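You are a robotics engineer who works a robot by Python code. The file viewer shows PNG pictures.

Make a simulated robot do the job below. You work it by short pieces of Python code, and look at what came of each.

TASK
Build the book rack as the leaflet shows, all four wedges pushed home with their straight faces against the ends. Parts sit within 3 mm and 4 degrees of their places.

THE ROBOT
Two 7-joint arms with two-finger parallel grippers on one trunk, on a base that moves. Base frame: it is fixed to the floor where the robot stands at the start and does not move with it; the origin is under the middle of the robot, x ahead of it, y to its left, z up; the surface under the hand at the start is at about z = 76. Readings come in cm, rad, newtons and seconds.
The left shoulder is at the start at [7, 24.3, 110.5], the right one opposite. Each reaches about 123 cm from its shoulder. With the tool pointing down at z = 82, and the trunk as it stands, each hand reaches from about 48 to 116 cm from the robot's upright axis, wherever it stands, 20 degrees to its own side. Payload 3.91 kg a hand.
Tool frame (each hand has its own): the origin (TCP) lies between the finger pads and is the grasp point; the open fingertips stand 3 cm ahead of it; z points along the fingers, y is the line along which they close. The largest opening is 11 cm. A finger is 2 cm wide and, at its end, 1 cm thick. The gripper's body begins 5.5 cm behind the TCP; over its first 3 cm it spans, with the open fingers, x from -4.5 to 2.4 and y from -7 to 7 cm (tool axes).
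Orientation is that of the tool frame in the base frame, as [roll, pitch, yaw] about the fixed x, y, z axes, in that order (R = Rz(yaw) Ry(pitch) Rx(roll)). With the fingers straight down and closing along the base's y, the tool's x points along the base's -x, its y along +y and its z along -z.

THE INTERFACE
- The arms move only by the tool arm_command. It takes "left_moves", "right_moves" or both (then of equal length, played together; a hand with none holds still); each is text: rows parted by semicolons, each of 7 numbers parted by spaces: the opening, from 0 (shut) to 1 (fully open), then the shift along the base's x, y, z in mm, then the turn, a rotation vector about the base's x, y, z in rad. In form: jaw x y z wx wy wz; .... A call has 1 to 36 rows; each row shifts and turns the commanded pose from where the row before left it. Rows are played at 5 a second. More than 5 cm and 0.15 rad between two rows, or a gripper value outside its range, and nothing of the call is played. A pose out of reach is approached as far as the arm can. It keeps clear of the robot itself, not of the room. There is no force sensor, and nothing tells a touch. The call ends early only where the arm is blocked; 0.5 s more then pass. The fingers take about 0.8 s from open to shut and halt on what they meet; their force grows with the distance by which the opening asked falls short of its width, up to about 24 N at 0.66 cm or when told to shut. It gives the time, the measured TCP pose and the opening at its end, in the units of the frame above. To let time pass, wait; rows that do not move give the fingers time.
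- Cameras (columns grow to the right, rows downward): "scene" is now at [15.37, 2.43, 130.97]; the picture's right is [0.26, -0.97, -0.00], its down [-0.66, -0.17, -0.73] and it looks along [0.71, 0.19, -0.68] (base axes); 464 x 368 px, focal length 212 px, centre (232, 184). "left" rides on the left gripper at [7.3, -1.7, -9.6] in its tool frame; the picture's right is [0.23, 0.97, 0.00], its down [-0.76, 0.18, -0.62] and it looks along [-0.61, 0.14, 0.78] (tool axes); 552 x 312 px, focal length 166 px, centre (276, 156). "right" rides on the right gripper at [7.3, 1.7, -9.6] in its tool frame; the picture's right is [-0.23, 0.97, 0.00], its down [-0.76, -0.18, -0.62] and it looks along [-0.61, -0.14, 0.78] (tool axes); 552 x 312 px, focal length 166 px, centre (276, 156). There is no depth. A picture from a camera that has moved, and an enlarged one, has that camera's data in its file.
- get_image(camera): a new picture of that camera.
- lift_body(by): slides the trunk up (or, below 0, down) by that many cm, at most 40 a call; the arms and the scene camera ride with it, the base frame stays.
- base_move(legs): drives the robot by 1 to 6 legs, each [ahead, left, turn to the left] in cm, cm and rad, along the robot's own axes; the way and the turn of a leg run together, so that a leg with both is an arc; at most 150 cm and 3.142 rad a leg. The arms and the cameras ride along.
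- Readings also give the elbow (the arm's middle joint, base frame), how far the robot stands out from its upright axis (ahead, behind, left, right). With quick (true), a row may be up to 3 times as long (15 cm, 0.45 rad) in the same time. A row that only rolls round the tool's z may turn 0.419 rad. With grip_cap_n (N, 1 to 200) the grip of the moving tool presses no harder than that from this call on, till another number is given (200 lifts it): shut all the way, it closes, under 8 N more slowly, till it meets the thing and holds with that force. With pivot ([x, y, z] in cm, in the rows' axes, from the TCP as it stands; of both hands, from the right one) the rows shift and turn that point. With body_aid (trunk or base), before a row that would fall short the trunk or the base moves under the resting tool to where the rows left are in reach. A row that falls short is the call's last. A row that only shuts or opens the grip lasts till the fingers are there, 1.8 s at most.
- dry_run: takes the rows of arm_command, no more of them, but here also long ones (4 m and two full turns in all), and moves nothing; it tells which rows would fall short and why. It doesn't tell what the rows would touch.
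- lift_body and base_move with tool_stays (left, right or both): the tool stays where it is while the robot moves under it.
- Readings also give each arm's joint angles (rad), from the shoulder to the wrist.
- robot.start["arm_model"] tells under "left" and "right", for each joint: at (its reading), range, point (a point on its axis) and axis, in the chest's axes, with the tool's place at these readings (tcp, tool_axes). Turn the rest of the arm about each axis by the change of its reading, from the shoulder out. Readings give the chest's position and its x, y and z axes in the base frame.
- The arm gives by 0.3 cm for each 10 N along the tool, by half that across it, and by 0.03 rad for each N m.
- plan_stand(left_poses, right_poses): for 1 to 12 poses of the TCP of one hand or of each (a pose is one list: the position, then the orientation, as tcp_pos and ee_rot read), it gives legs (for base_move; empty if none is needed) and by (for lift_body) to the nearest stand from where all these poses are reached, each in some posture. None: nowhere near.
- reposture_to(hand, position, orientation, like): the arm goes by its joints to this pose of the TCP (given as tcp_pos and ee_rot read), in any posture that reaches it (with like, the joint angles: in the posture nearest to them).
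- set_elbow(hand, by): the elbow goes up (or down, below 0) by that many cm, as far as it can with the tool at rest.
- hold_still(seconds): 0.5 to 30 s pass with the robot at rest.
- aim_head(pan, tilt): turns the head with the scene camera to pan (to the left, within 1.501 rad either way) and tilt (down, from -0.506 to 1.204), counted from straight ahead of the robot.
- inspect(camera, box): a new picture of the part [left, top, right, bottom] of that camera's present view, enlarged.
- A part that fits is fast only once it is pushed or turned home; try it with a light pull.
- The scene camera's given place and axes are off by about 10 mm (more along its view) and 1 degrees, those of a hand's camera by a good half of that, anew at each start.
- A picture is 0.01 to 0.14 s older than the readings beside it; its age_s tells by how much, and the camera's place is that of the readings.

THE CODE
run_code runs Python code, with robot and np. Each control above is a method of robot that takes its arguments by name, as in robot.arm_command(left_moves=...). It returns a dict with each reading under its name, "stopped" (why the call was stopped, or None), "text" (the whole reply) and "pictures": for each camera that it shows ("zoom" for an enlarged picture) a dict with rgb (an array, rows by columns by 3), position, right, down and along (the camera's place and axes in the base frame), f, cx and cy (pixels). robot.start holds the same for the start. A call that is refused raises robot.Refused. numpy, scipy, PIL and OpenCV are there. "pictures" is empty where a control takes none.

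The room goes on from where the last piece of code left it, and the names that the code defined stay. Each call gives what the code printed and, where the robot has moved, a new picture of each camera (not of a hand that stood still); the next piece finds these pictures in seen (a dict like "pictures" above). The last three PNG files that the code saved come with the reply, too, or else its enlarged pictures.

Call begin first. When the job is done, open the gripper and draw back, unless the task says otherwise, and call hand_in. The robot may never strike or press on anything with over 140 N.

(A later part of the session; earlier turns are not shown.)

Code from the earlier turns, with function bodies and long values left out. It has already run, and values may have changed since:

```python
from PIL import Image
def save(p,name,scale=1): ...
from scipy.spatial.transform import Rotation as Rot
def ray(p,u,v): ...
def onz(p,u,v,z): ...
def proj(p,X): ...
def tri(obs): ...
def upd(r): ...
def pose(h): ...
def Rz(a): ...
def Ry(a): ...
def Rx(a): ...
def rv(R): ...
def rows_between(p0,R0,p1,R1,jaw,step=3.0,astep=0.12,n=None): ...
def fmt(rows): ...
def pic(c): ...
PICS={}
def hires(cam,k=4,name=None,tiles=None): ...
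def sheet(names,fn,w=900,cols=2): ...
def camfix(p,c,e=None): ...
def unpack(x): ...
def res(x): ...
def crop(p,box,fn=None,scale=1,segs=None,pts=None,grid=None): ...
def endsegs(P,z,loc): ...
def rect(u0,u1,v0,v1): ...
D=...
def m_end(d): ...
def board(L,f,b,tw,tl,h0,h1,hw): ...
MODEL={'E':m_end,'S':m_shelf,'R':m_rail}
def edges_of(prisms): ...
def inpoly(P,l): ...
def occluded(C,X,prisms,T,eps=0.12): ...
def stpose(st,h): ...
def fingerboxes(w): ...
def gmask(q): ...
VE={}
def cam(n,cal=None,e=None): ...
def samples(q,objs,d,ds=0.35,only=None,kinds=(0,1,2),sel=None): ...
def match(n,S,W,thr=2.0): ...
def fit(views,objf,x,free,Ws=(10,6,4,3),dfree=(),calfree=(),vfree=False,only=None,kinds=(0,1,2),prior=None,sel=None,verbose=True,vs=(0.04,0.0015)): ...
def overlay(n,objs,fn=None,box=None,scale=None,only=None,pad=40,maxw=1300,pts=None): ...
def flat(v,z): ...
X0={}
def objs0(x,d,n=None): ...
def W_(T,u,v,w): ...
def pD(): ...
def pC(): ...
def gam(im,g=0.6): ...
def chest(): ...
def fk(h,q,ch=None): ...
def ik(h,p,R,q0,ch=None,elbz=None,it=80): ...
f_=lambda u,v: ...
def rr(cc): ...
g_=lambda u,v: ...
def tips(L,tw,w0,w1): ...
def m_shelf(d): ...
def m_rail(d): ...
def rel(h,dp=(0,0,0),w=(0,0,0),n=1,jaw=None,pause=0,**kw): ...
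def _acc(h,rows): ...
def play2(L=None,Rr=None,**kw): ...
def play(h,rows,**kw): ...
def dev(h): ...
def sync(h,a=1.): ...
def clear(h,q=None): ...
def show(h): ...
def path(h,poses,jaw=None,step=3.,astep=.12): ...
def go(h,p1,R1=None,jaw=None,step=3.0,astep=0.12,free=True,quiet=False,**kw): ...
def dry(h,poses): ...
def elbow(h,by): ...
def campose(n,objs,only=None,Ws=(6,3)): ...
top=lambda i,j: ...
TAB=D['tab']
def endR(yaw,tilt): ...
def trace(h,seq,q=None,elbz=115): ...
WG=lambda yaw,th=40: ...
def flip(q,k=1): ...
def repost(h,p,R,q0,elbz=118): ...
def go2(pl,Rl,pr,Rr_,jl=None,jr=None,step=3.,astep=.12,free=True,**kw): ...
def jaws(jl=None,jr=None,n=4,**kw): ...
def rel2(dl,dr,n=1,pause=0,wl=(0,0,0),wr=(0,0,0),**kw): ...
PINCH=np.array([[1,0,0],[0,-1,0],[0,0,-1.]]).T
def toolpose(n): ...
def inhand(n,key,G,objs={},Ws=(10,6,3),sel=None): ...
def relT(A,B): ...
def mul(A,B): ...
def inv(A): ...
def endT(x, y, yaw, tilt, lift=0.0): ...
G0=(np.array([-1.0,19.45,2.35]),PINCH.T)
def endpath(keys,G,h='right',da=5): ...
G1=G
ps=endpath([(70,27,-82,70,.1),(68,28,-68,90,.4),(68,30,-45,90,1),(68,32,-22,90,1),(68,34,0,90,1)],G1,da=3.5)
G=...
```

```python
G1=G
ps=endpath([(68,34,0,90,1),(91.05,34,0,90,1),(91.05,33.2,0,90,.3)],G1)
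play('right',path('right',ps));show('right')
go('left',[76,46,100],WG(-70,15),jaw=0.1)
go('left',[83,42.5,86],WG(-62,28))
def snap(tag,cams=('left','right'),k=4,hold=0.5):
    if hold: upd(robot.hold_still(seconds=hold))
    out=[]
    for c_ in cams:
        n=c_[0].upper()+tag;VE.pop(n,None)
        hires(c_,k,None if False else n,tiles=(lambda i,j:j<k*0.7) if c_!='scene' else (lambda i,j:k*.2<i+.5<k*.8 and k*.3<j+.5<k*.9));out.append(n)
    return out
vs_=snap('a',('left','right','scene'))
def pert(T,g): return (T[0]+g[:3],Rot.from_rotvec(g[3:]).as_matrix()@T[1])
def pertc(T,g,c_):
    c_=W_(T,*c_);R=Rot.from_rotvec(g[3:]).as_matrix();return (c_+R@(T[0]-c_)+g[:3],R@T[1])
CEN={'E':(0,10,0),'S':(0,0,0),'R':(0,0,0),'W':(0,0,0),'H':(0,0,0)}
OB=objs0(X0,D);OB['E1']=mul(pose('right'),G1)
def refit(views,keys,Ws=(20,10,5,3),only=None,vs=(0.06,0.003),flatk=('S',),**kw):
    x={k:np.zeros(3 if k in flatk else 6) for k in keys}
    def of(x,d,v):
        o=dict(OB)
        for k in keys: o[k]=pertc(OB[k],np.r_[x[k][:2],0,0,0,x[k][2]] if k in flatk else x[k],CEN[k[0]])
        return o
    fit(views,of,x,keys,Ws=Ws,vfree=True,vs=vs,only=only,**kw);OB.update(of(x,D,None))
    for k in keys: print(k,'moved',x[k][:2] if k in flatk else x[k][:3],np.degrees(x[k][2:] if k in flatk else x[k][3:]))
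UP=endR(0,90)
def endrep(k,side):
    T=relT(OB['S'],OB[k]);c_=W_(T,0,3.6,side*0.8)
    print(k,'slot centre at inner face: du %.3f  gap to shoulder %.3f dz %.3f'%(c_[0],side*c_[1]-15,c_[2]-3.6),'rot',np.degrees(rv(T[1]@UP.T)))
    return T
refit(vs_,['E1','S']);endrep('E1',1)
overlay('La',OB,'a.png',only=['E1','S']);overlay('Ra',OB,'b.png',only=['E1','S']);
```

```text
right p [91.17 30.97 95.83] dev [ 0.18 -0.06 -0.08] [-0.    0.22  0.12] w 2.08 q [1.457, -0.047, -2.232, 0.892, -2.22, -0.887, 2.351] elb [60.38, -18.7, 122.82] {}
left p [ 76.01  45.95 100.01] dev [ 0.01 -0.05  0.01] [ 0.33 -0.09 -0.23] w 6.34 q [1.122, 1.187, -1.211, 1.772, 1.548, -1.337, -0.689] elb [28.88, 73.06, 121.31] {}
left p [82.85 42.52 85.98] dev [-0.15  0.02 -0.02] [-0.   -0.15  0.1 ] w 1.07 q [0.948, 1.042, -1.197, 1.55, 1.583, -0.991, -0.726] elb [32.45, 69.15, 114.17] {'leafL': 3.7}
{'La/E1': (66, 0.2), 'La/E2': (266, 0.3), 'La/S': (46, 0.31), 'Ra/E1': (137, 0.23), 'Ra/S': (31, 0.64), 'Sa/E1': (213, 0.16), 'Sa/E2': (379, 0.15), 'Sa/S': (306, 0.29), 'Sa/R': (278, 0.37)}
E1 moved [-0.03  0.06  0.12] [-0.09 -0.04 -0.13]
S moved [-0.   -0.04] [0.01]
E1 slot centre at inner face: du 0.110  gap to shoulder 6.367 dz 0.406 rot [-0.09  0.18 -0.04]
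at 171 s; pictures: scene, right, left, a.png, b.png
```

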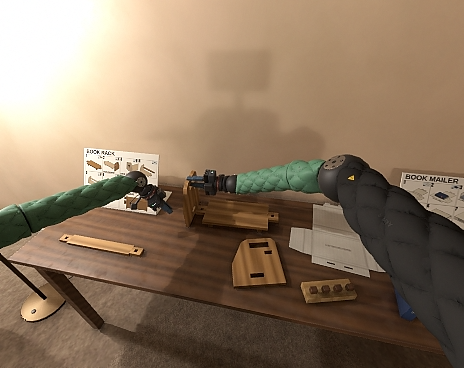

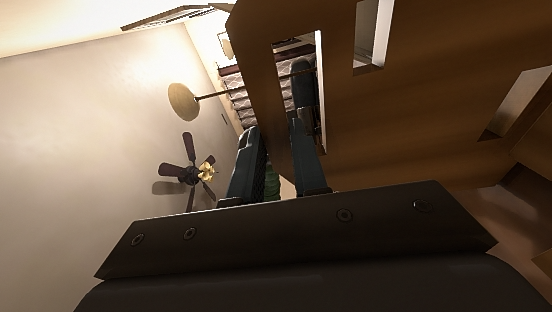

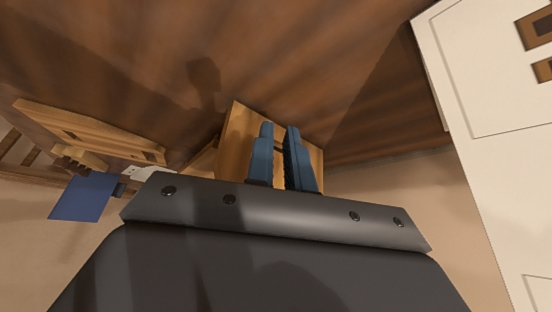

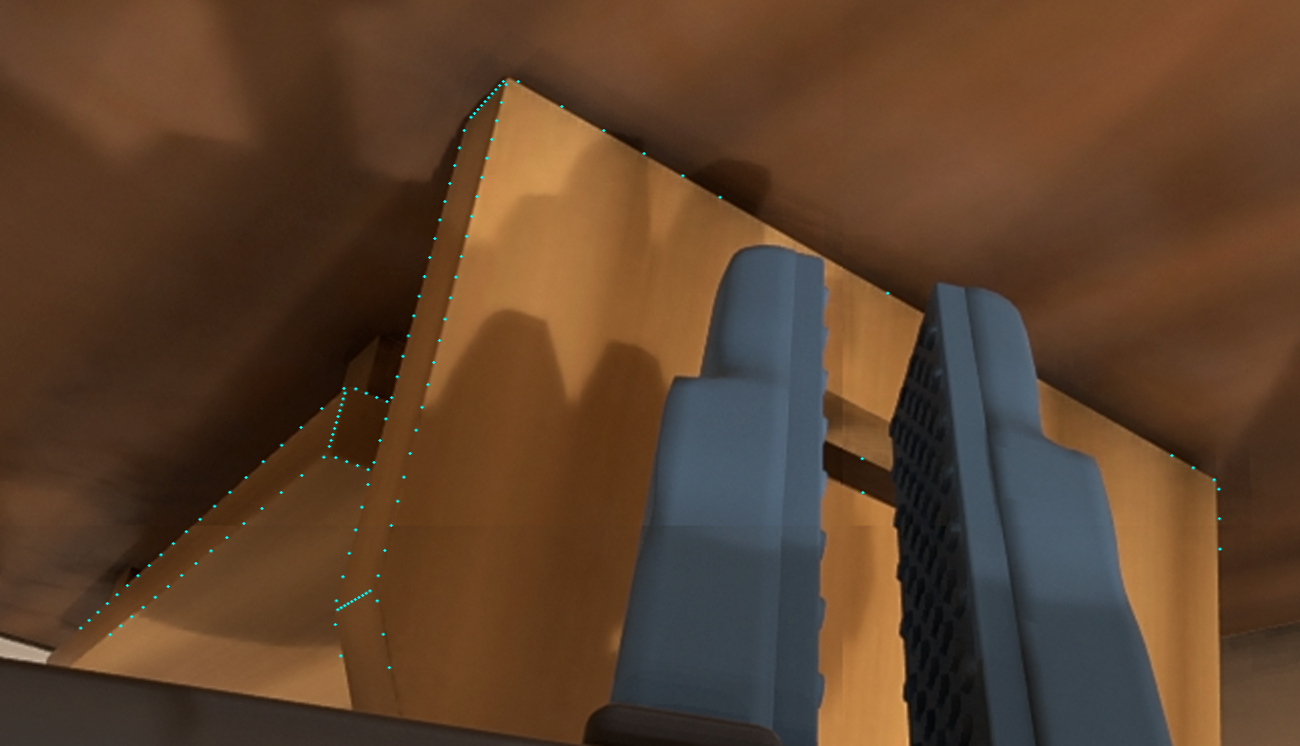

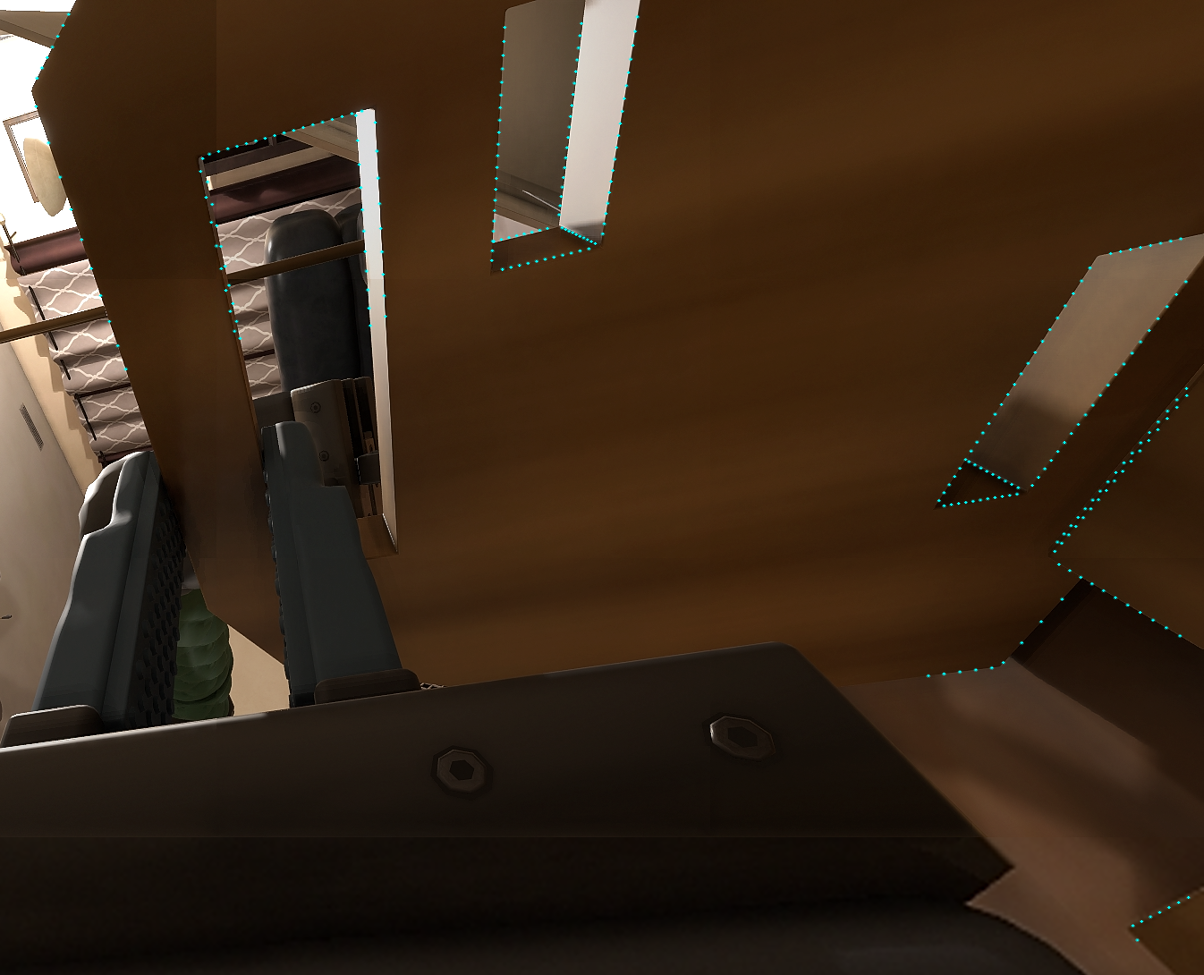

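```python
go('left',[86,39.5,87],WG(-72,22),jaw=0.9)
rel('right',[-.11,-1.2,-.33],n=3,pause=1);show('right')
G1=relT(stpose(PICS['Ra']['st'],'right'),OB['E1'])
vs_=snap('a',('left','right','scene'));OB['E1']=mul(pose('right'),G1)
refit(vs_,['E1'],Ws=(14,7,4,3));endrep('E1',1)
overlay('La',OB,'a.png',only=['E1','S']);overlay('Ra',OB,'b.png',box=[1750,150,2208,700]);
```

```text
left p [86.06 39.42 87.08] dev [ 0.06 -0.08  0.08] [-0.14 -0.13 -0.19] w 9.91 q [1.03, 0.941, -1.227, 1.466, 1.552, -1.157, -0.848] elb [37.52, 65.81, 113.72] {'leafL': 1.0}
right p [90.85 29.85 95.54] dev [-0.03  0.02 -0.04] [-0.    0.22  0.12] w 2.08 q [1.475, -0.017, -2.231, 0.941, -2.217, -0.878, 2.335] elb [60.71, -20.35, 123.3] {}
{'La/E1': (93, 0.17), 'La/E2': (137, 0.19), 'La/S': (25, 0.7), 'Ra/E1': (99, 0.19), 'Ra/S': (57, 0.68), 'Sa/E1': (188, 0.25), 'Sa/E2': (378, 0.18), 'Sa/S': (304, 0.25), 'Sa/R': (278, 0.47)}
E1 moved [0.04 0.05 0.07] [ 0.15 -0.01  0.05]
E1 slot centre at inner face: du -0.196  gap to shoulder 5.096 dz 0.166 rot [-0.06  0.16  0.01]
at 174 s; pictures: scene, right, left, a.png, b.png
```

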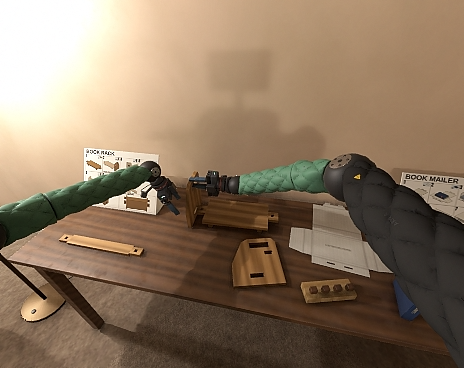

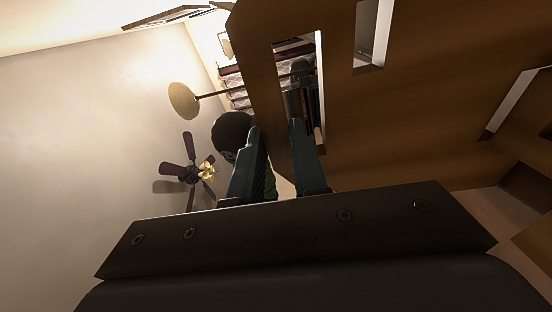

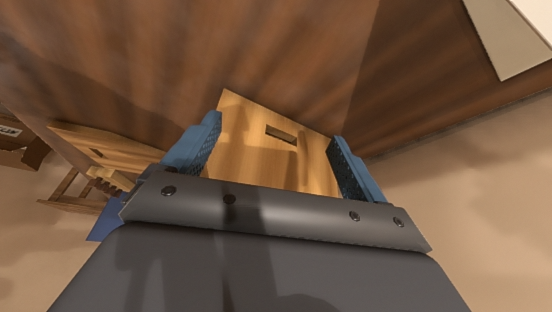

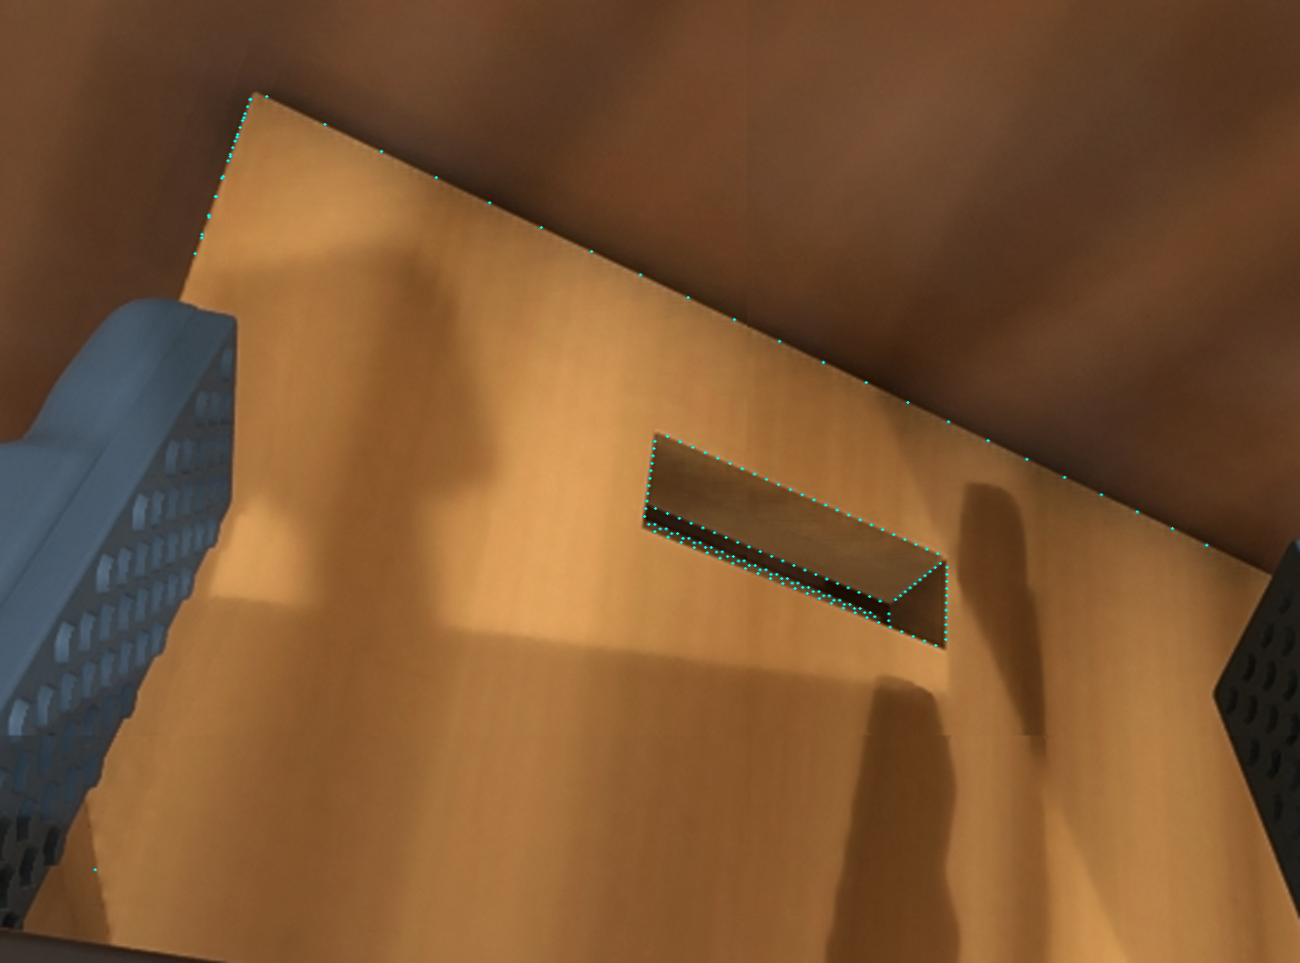

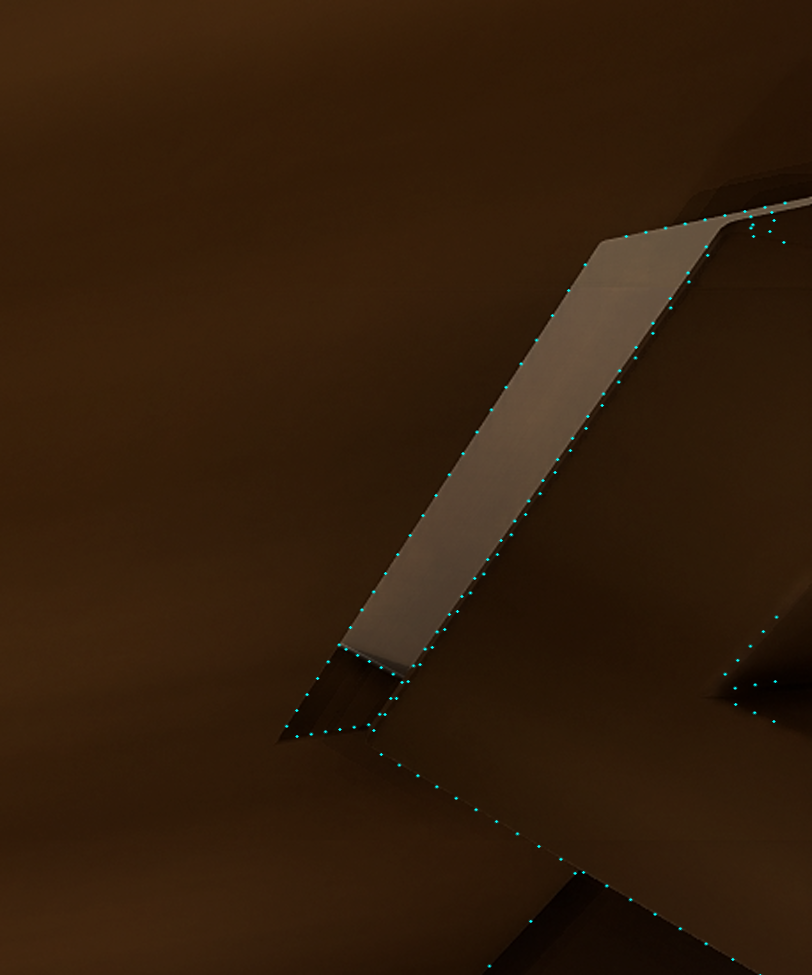

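```python
def meas1(Ws=(12,6,4,3),keys=['E1','S']):
    vs_=snap('a',('left','right','scene'));OB['E1']=mul(pose('right'),G1)
    refit(vs_,keys,Ws=Ws,verbose=False);T=endrep('E1',1);return W_(T,0,3.6,.8)-[0,15,3.6]
rel('right',[.17,-.1,-.13],n=1,pause=1);show('right');e=meas1()
for i in range(3):
    if abs(e[0])<0.035 and abs(e[2])<0.08: break
    rel('right',[-e[0],0,-(e[2]-.02)],pause=1);show('right');e=meas1()
Image.fromarray(gam(overlay('Ra',OB,None,box=[1850,200,2208,650]),.5)).save('b.png')
```

```text
right p [91.   29.76 95.45] dev [-0.05  0.03  0.  ] [-0.    0.22  0.12] w 2.08 q [1.473, -0.017, -2.231, 0.939, -2.218, -0.88, 2.337] elb [60.29, -20.35, 123.06] {}
E1 moved [-0.06  0.    0.06] [0.02 0.12 0.11]
S moved [0.01 0.03] [0.07]
E1 slot centre at inner face: du -0.116  gap to shoulder 4.949 dz 0.043 rot [-0.07  0.29 -0.  ]
right p [91.18 29.59 95.34] dev [ 0.01 -0.14 -0.08] [-0.    0.1   0.12] w 2.08 q [1.473, -0.019, -2.232, 0.932, -2.22, -0.885, 2.34] elb [60.42, -20.19, 123.09] {}
E1 moved [-0.11  0.12  0.17] [0.07 0.06 0.13]
S moved [-0.02 -0.  ] [0.]
E1 slot centre at inner face: du 0.077  gap to shoulder 4.882 dz 0.022 rot [-0.02  0.12  0.02]
right p [91.15 29.6  95.33] dev [ 0.06 -0.13 -0.09] [-0.06  0.05  0.12] w 2.08 q [1.473, -0.019, -2.232, 0.932, -2.218, -0.883, 2.337] elb [60.68, -20.43, 122.84] {}
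E1 moved [-0.09  0.13  0.15] [0.1  0.01 0.03]
S moved [ 0.01 -0.01] [0.03]
E1 slot centre at inner face: du 0.070  gap to shoulder 4.901 dz -0.006 rot [-0.05  0.02 -0.05]
right p [91.15 29.6  95.33] dev [ 0.13 -0.13 -0.12] [-0.06  0.05  0.18] w 2.08 q [1.473, -0.019, -2.232, 0.932, -2.218, -0.883, 2.337] elb [60.68, -20.43, 122.84] {}
E1 moved [-0.1   0.13  0.16] [0.09 0.01 0.03]
S moved [-0. -0.] [0.]
E1 slot centre at inner face: du 0.071  gap to shoulder 4.902 dz -0.007 rot [-0.06  0.02 -0.05]
at 178 s; pictures: scene, b.png
```

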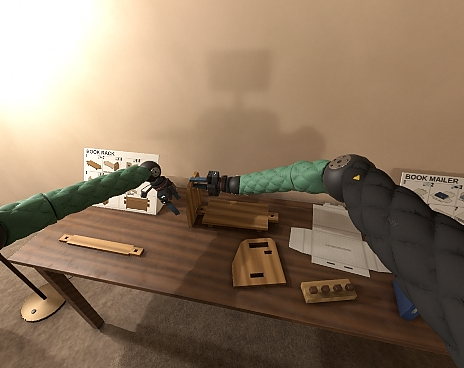

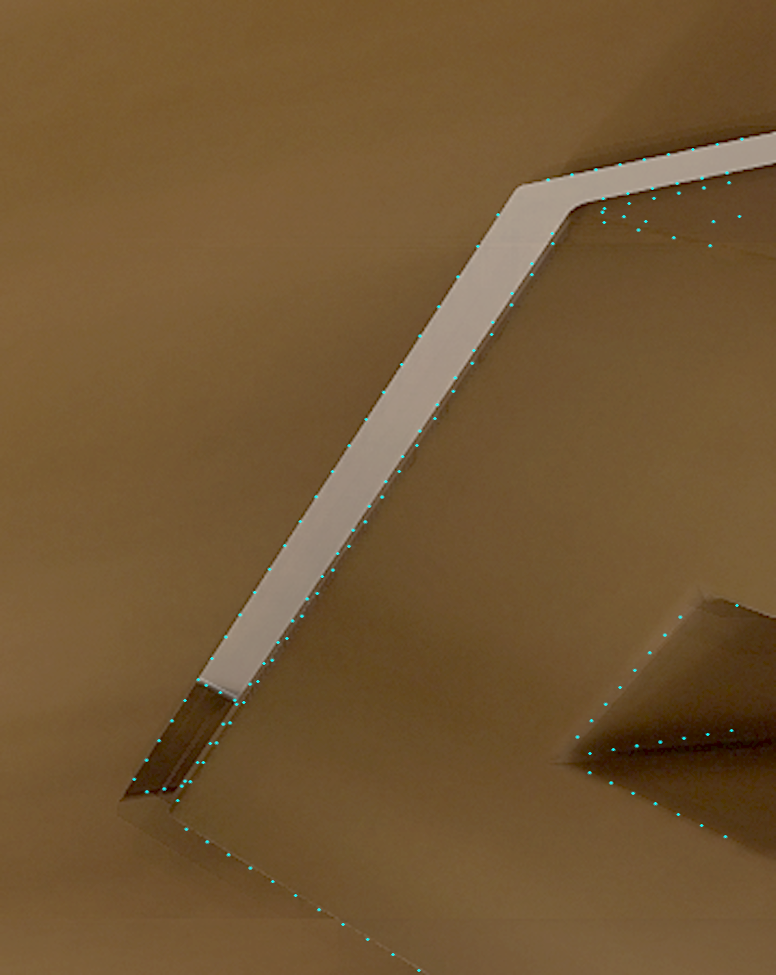

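```python
G1=relT(stpose(PICS['Ra']['st'],'right'),OB['E1'])
rel('right',[.04,-.25,.04],n=1,pause=1);show('right');e=meas1()
rel('right',[0,-.25,0],n=1,pause=1);show('right');e=meas1()
Image.fromarray(gam(overlay('Ra',OB,None,box=[1850,200,2208,650]),.5)).save('b.png');overlay('La',OB,'a.png',box=[1000,450,1250,630]);
```

```text
right p [91.03 29.42 95.5 ] dev [-0.03 -0.06  0.01] [-0.17  0.16  0.18] w 2.08 q [1.475, -0.016, -2.232, 0.937, -2.218, -0.883, 2.339] elb [60.69, -20.48, 123.11] {}
E1 moved [ 0.08 -0.02 -0.1 ] [ 0.14 -0.17  0.22]
S moved [0.04 0.01] [-0.2]
E1 slot centre at inner face: du -0.110  gap to shoulder 4.707 dz 0.091 rot [ 0.02 -0.03  0.36]
right p [91.02 29.17 95.39] dev [-0.04 -0.06 -0.1 ] [-0.11  0.05  0.18] w 2.08 q [1.475, -0.01, -2.232, 0.941, -2.218, -0.885, 2.335] elb [60.81, -20.49, 123.15] {}
E1 moved [ 0.07 -0.04 -0.01] [ 0.23 -0.25  0.39]
S moved [ 0.   -0.03] [0.01]
E1 slot centre at inner face: du -0.074  gap to shoulder 4.475 dz 0.051 rot [ 0.05 -0.23  0.52]
at 180 s; pictures: scene, right, b.png, a.png
```

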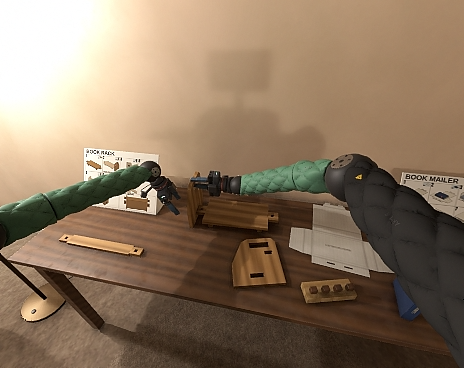

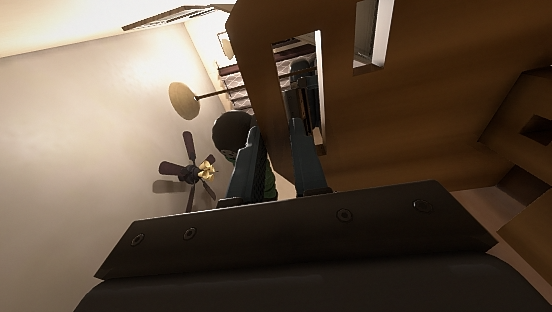

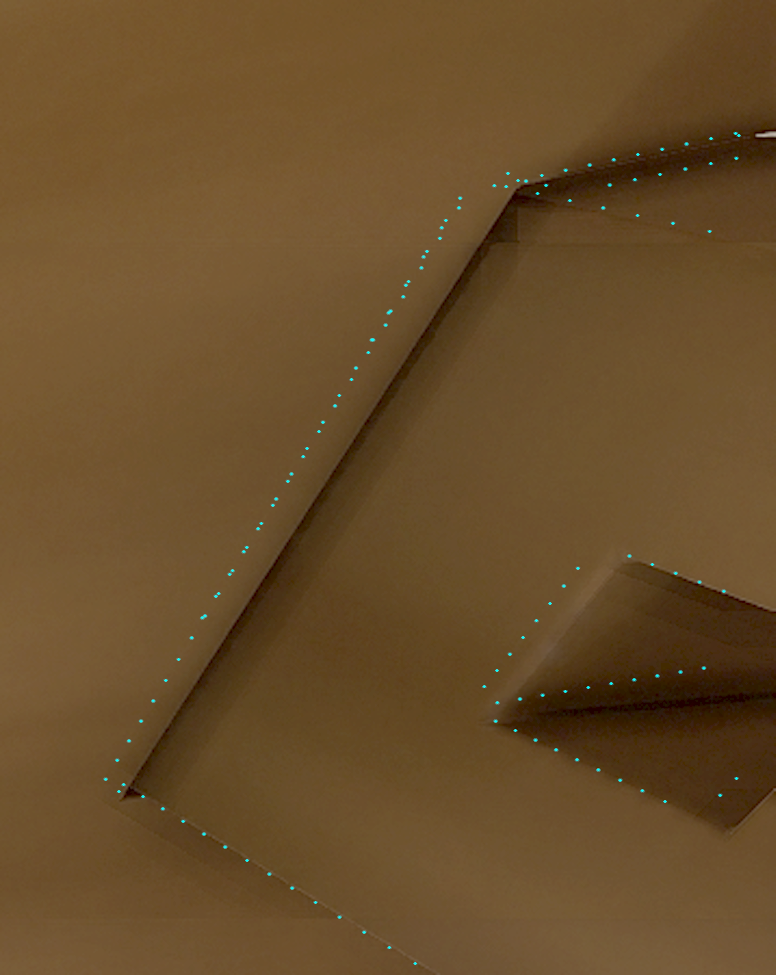

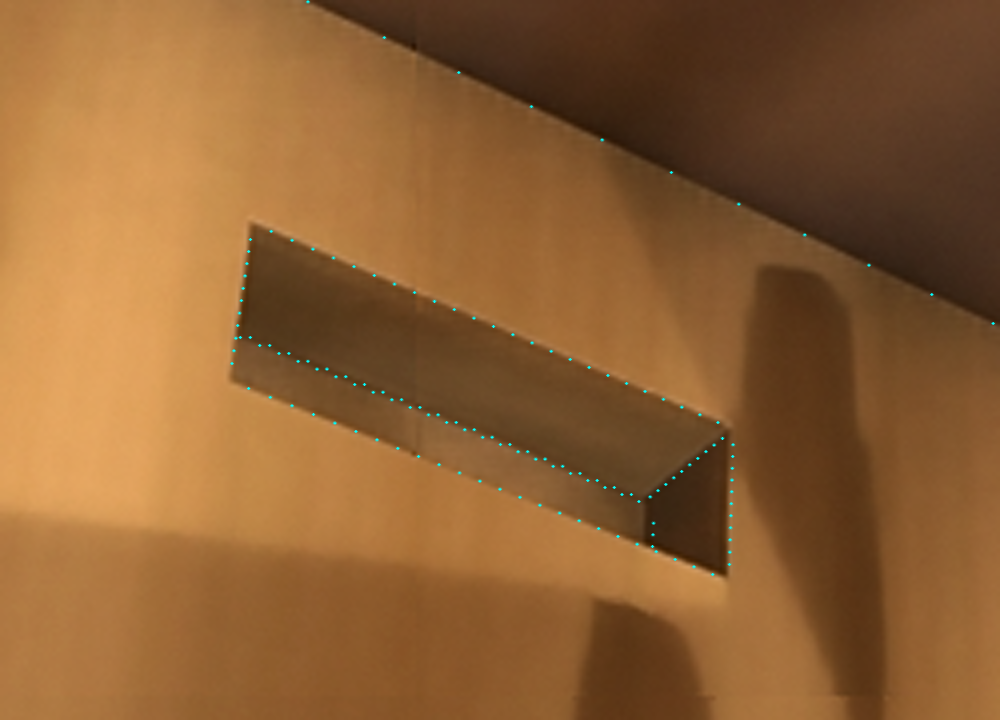

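```python
def meas1(Ws=(12,6,4,3),keys=['E1','S'],cams=('left','scene')):
    vs_=snap('a',cams);OB['E1']=mul(pose('right'),G1)
    refit(vs_,keys,Ws=Ws,verbose=False);T=endrep('E1',1);return W_(T,0,3.6,.8)-[0,15,3.6]
rel('right',[.03,-.6,0],n=3,pause=1);show('right');e=meas1()
rel('right',[0,-.9,0],n=4,pause=1);show('right');e=meas1();print(OB['S'][0])
overlay('La',OB,'a.png',box=[850,330,1400,760]);
```

```text
right p [91.08 28.66 95.5 ] dev [-0.01  0.03  0.01] [-0.11  0.05  0.07] w 2.08 q [1.478, -0.002, -2.232, 0.953, -2.218, -0.885, 2.33] elb [60.65, -21.05, 123.26] {}
E1 moved [ 0.06 -0.04 -0.13] [ 0.24 -0.07  0.17]
S moved [-0.04  0.02] [0.06]
E1 slot centre at inner face: du 0.025  gap to shoulder 3.936 dz 0.046 rot [ 0.12 -0.06  0.24]
right p [90.91 27.75 95.48] dev [-0.18  0.02 -0.01] [-0.11  0.05  0.07] w 2.08 q [1.482, 0.012, -2.234, 0.969, -2.218, -0.888, 2.325] elb [60.77, -22.06, 123.42] {}
E1 moved [ 0.17 -0.01 -0.11] [ 0.28 -0.04  0.18]
S moved [0.01 0.  ] [-0.02]
E1 slot centre at inner face: du -0.052  gap to shoulder 3.055 dz 0.049 rot [ 0.16 -0.02  0.28]
[90.06 11.25 76.02]
at 183 s; pictures: scene, right, a.png
```

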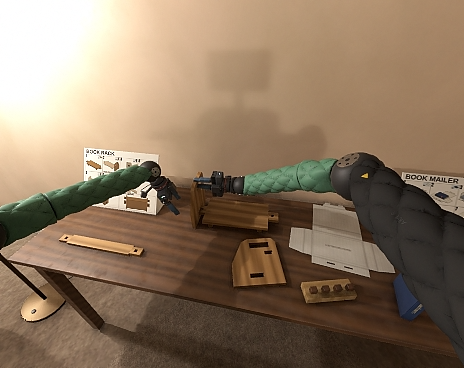

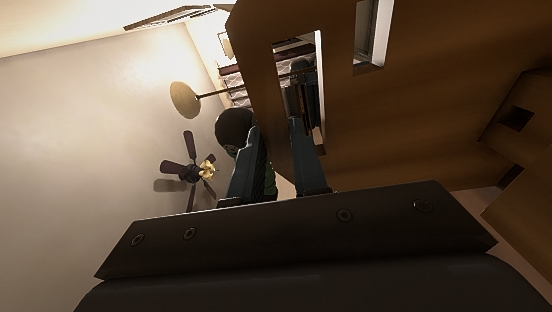

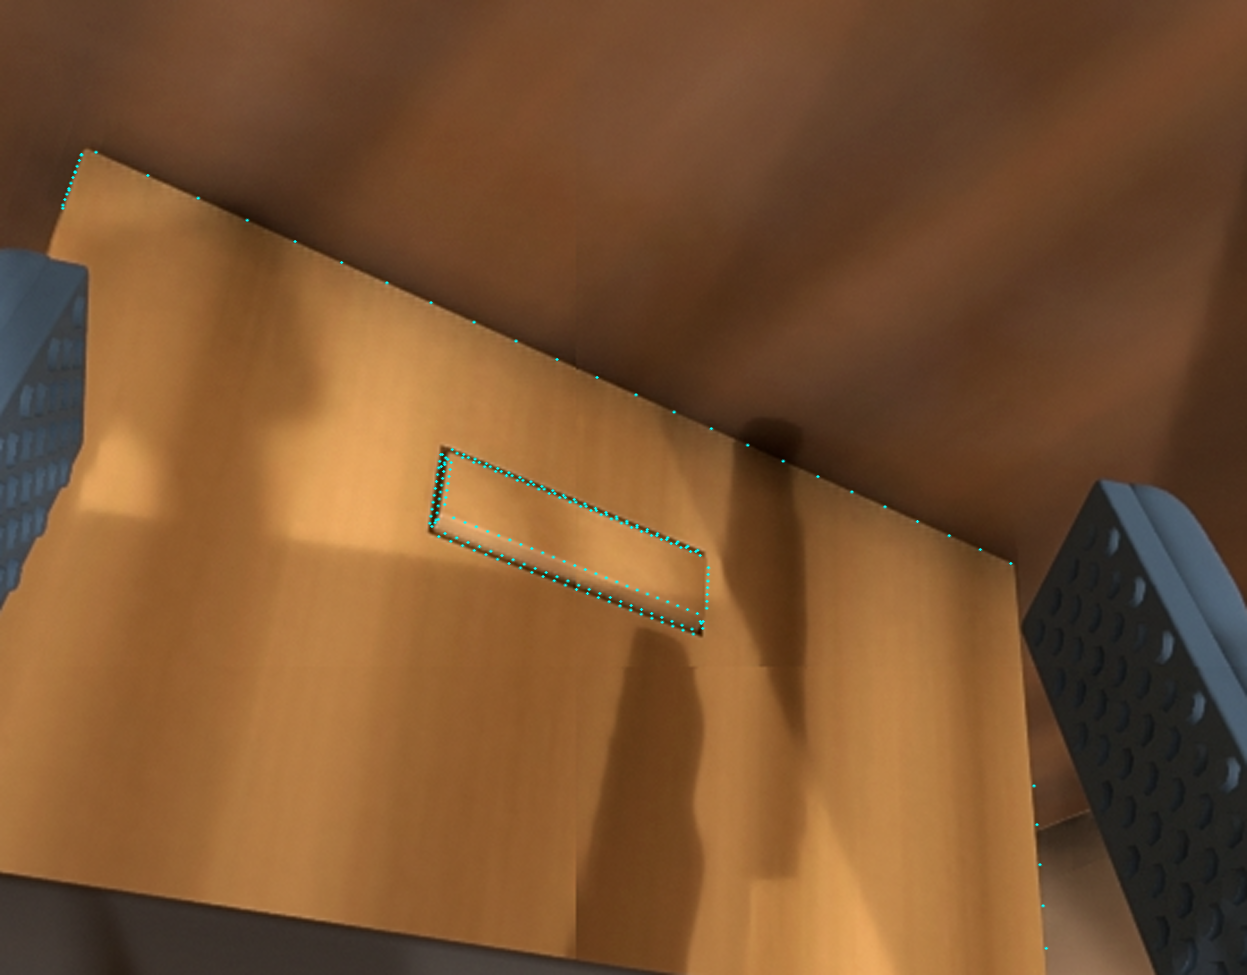

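```python
G1=relT(pose('right'),OB['E1'])
rel('right',[.06,-2.4,-.02],n=10,pause=1);show('right');e=meas1();print(OB['S'][0])
rel('right',[0,-e[1]-.1,0],n=4,pause=1);show('right');e=meas1();print(OB['S'][0])
overlay('La',OB,'a.png',box=[850,330,1400,760]);
```

```text
right p [91.2  25.26 95.51] dev [ 0.05 -0.07  0.04] [-0.11  0.05  0.07] w 2.08 q [1.492, 0.049, -2.241, 1.0, -2.224, -0.899, 2.32] elb [60.84, -24.01, 123.91] {}
E1 moved [-0.13  0.03 -0.04] [ 0.02  0.1  -0.06]
S moved [ 0.03 -0.04] [-0.16]
E1 slot centre at inner face: du 0.004  gap to shoulder 0.618 dz 0.032 rot [0.12 0.07 0.37]
[90.1  11.22 76.02]
right p [91.13 24.59 95.6 ] dev [-0.02 -0.02  0.13] [ 0.06  0.16 -0.05] w 2.08 q [1.492, 0.061, -2.239, 1.011, -2.222, -0.902, 2.313] elb [60.56, -24.68, 123.98] {}
E1 moved [-0.02 -0.01 -0.15] [ 0.09 -0.08 -0.04]
S moved [ 0.   -0.03] [-0.01]
E1 slot centre at inner face: du 0.007  gap to shoulder 0.019 dz 0.016 rot [0.42 0.13 0.18]
[90.1  11.19 76.02]
at 188 s; pictures: scene, right, a.png
```

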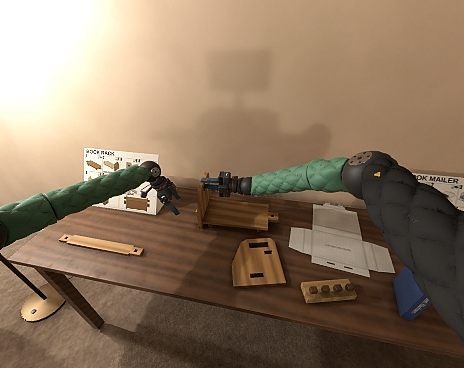

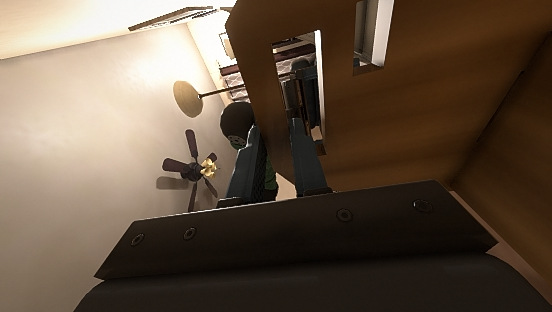

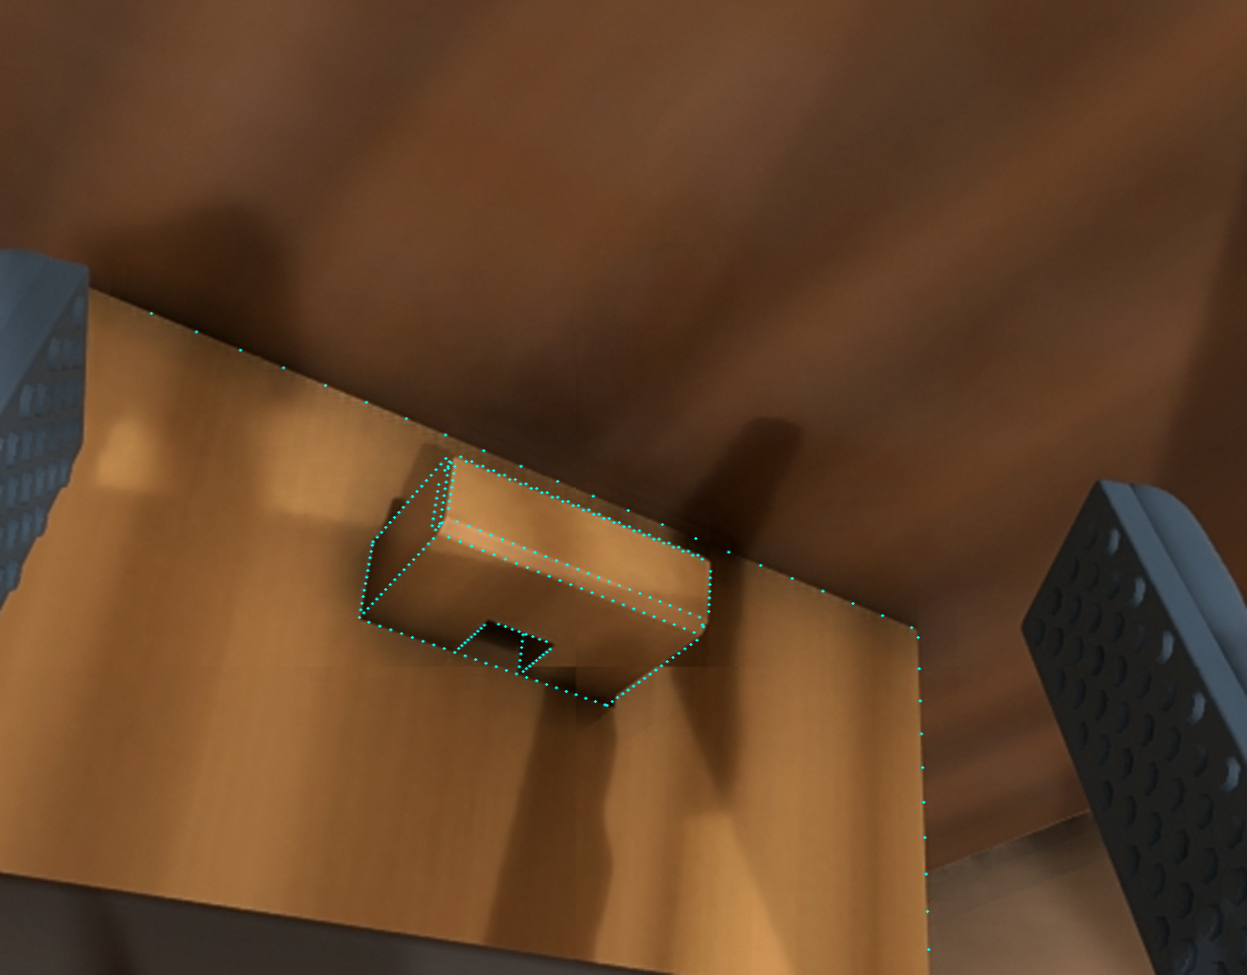

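```python
rel('right',[0,.05,-.08],pause=1)
jaws(None,3.2/11,4)
rel('right',[0,-4,0],n=4);rel('right',[-2,-14,5],n=6);show('right')
vs_=snap('a',('left','right','scene'));refit(vs_,['E1','S'],Ws=(10,6,3));endrep('E1',1)
# wedge model: u away from the straight face, v up (0 = underside of the head), w sideways
D.update(k_a=2.0,k_h=2.0,k_w=2.2,b_w=1.2,b_top=1.3,b_tip=0.8,b_L=3.4,H_L=17.,H_0=-3.,H_1=3.2,H_h=2.4,k_0=0.0)
def m_wedge(d): return [([rect(d['k_0']+.04,d['k_a']-.04,0.04,d['k_h']-.04)],-d['k_w']/2+.04,d['k_w']/2-.04),([np.array([[0,0.05],[0,-d['b_L']],[d['b_tip'],-d['b_L']],[d['b_top'],0.05]])],-d['b_w']/2,d['b_w']/2)]
def m_holder(d): return [([rect(d['H_0'],d['H_1'],-d['H_L']/2,d['H_L']/2)],0,d['H_h'])]
MODEL.update(W=m_wedge,H=m_holder)
a_=lambda u,v:('R2',820+u/2.2,200+v/2.2);b_=lambda u,v:('R6',780+u/2.2,180+v/2.2);c__=lambda u,v:('R1',260+u/2.2,70+v/2.2)
T3=lambda *o:tri([(cam(n),u,v) for n,u,v in o])
print('holder',T3(a_(1284,118),b_(232,803),c__(847,61))[0],T3(a_(81,373),c__(124,640)),T3(a_(230,721),b_(1252,101),c__(476,934)),T3(b_(78,470),c__(1166,502)))
print('knob1 top',T3(a_(1098,313),b_(383,795),c__(621,302)),T3(a_(1268,283),b_(252,826),c__(724,216)),T3(a_(1095,448),b_(325,700),c__(735,433)),T3(a_(1258,416),b_(199,739),c__(835,355)))
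print('knob4 top',T3(a_(138,510),b_(1247,570),c__(70,735)),T3(a_(283,478),b_(1092,611),c__(146,673)),T3(a_(322,593),b_(1072,500),c__(262,770)))
```

```text
right p [91.11 24.59 95.42] dev [-0.04 -0.07  0.03] [0.06 0.05 0.01] w 3.17 q [1.491, 0.058, -2.243, 1.007, -2.224, -0.902, 2.314] elb [60.74, -24.48, 123.86] {}
right p [ 89.34   6.76 100.39] dev [0.19 0.1  0.  ] [-0.06  0.05  0.01] w 3.17 q [1.604, 0.365, -2.248, 1.302, -2.325, -0.93, 2.309] elb [58.48, -41.01, 130.03] {}
{'La/E1': (50, 0.18), 'La/E2': (137, 0.2), 'La/S': (107, 0.51), 'Ra/E1': (120, 0.23), 'Ra/E2': (26, 0.29), 'Ra/S': (33, 0.29), 'Ra/R': (151, 0.27), 'Sa/E1': (307, 0.2), 'Sa/E2': (379, 0.13), 'Sa/S': (261, 0.21), 'Sa/R': (279, 0.37)}
E1 moved [ 0.02  0.1  -0.01] [-0.34 -0.11  0.06]
S moved [0.01 0.02] [-0.05]
E1 slot centre at inner face: du 0.018  gap to shoulder 0.066 dz 0.010 rot [0.08 0.02 0.29]
holder [ 54.23 -17.44  78.75] (array([ 58.  , -34.2 ,  78.55]), [0.015803967916579488, 0.015803967916587617]) (array([ 63.83, -32.84,  78.55]), [0.005663529863455601, 0.00826297929865914, 0.010162316761645801]) (array([ 60.01, -16.28,  78.56]), [0.012044226170732137, 0.012044226170710765])
knob1 top (array([ 55.93, -20.5 ,  81.41]), [0.054187694196596796, 0.06396479067318135, 0.026703761059026117]) (array([ 55.49, -18.49,  81.49]), [0.014689358307028109, 0.02665658108823012, 0.023832513887087355]) (array([ 57.58, -20.08,  81.47]), [0.02767130113212813, 0.019543799267403513, 0.015859757205350298]) (array([ 57.08, -18.12,  81.55]), [0.00459665109092081, 0.011108069668851485, 0.008778955446240957])
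knob4 top (array([ 58.82, -32.8 ,  81.48]), [0.013862726800933395, 0.016860876995620767, 0.0060664050195646515]) (array([ 58.33, -30.81,  81.46]), [0.014138864355581118, 0.014971985647039348, 0.0014503332958960783]) (array([ 59.93, -30.4 ,  81.52]), [0.027710269223080067, 0.015502130010099837, 0.016409542403567623])
at 193 s; pictures: scene, right, 1228_zoom.png, 1229_zoom.png, 1230_zoom.png
```

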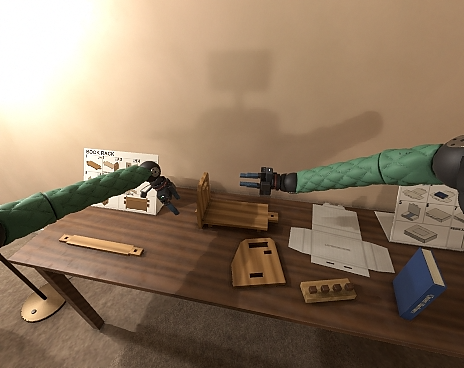

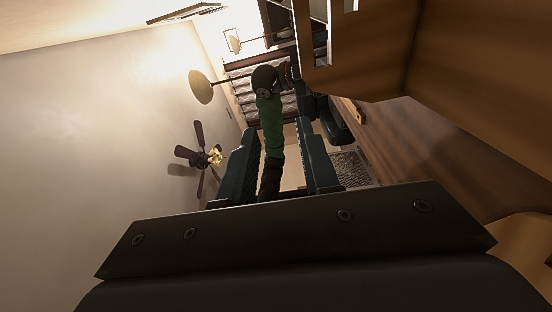

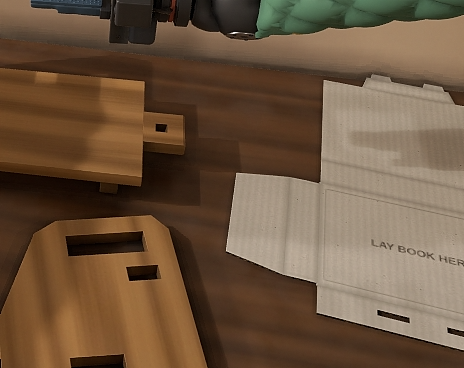

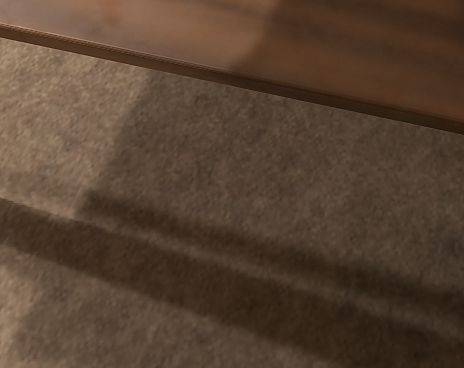

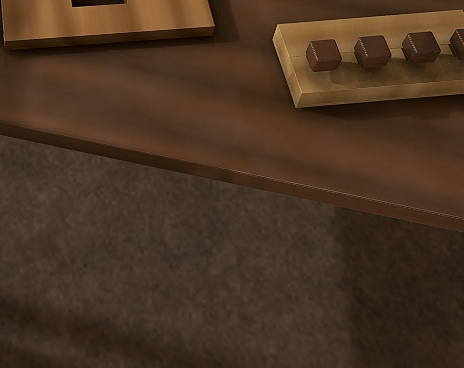

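```python
D.update(k_a=1.8,k_h=1.8,k_w=2.2,H_L=17.1,H_0=-3.,H_1=3.,H_h=2.52,b_L=3.4)
OB['H']=(np.array([59.0,-25.2,TAB]),Rz(13))
def WR(yaw): return Rz(yaw)@np.array([[-1,0,0],[0,0,1],[0,1,0.]]).T   # yaw 0: straight face looks along +x
rowd=Rz(13)@[0,-1,0]
for i in range(4): OB['W%d'%(i+1)]=(np.array([56.52,-19.3,79.75])+Rz(13)@[.9,0,0]+rowd*4.2*i,WR(13))
TH=35
def wgrip(th=TH,P=(1.1,0.5)):
    s_,c_=np.sin(np.radians(th)),np.cos(np.radians(th));z=np.array([-s_,-c_,0]);x=np.array([c_,-s_,0])
    return (np.array([P[0],P[1],0])-2.9*z,np.c_[x,np.cross(z,x),z])
pg,Rg=mul(OB['W1'],wgrip());print(pg,np.degrees(rv(Rg@WG(13,TH).T)))
seq=[([78,42,100],WG(-70,15)),([66,15,100],WG(-20,20)),(pg+[-2,0,10],Rg),(pg-Rg[:,2]*4,Rg)]
if dry('left',seq+[(pg,Rg)]):
    play('left',path('left',seq[:3],jaw=0.9));show('left');sync('left',.3)
    snap('w1',('left',))
    go('left',*seq[3],step=2);snap('w2',('left',))
crop(cam('Lw2'),[700,200,1700,800],'a.png',1.3)
```

```text
[ 54.7  -19.72  82.63] [ 0. -0. -0.]
every row is in reach
left p [ 52.68 -19.65  92.5 ] dev [-0.02  0.07 -0.13] [0.36 0.02 0.  ] w 9.91 q [0.984, 0.103, -1.559, 2.026, 0.419, -2.033, 1.885] elb [52.18, 26.05, 100.35] {}
left p [ 52.55 -20.15  85.82] dev [ 0.08  0.09 -0.08] [-0.05  0.1   0.08] w 9.91 q [0.935, 0.112, -1.627, 1.957, 0.351, -1.939, 1.906] elb [50.48, 26.62, 98.15] {}
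at 202 s; pictures: scene, left, a.png
```

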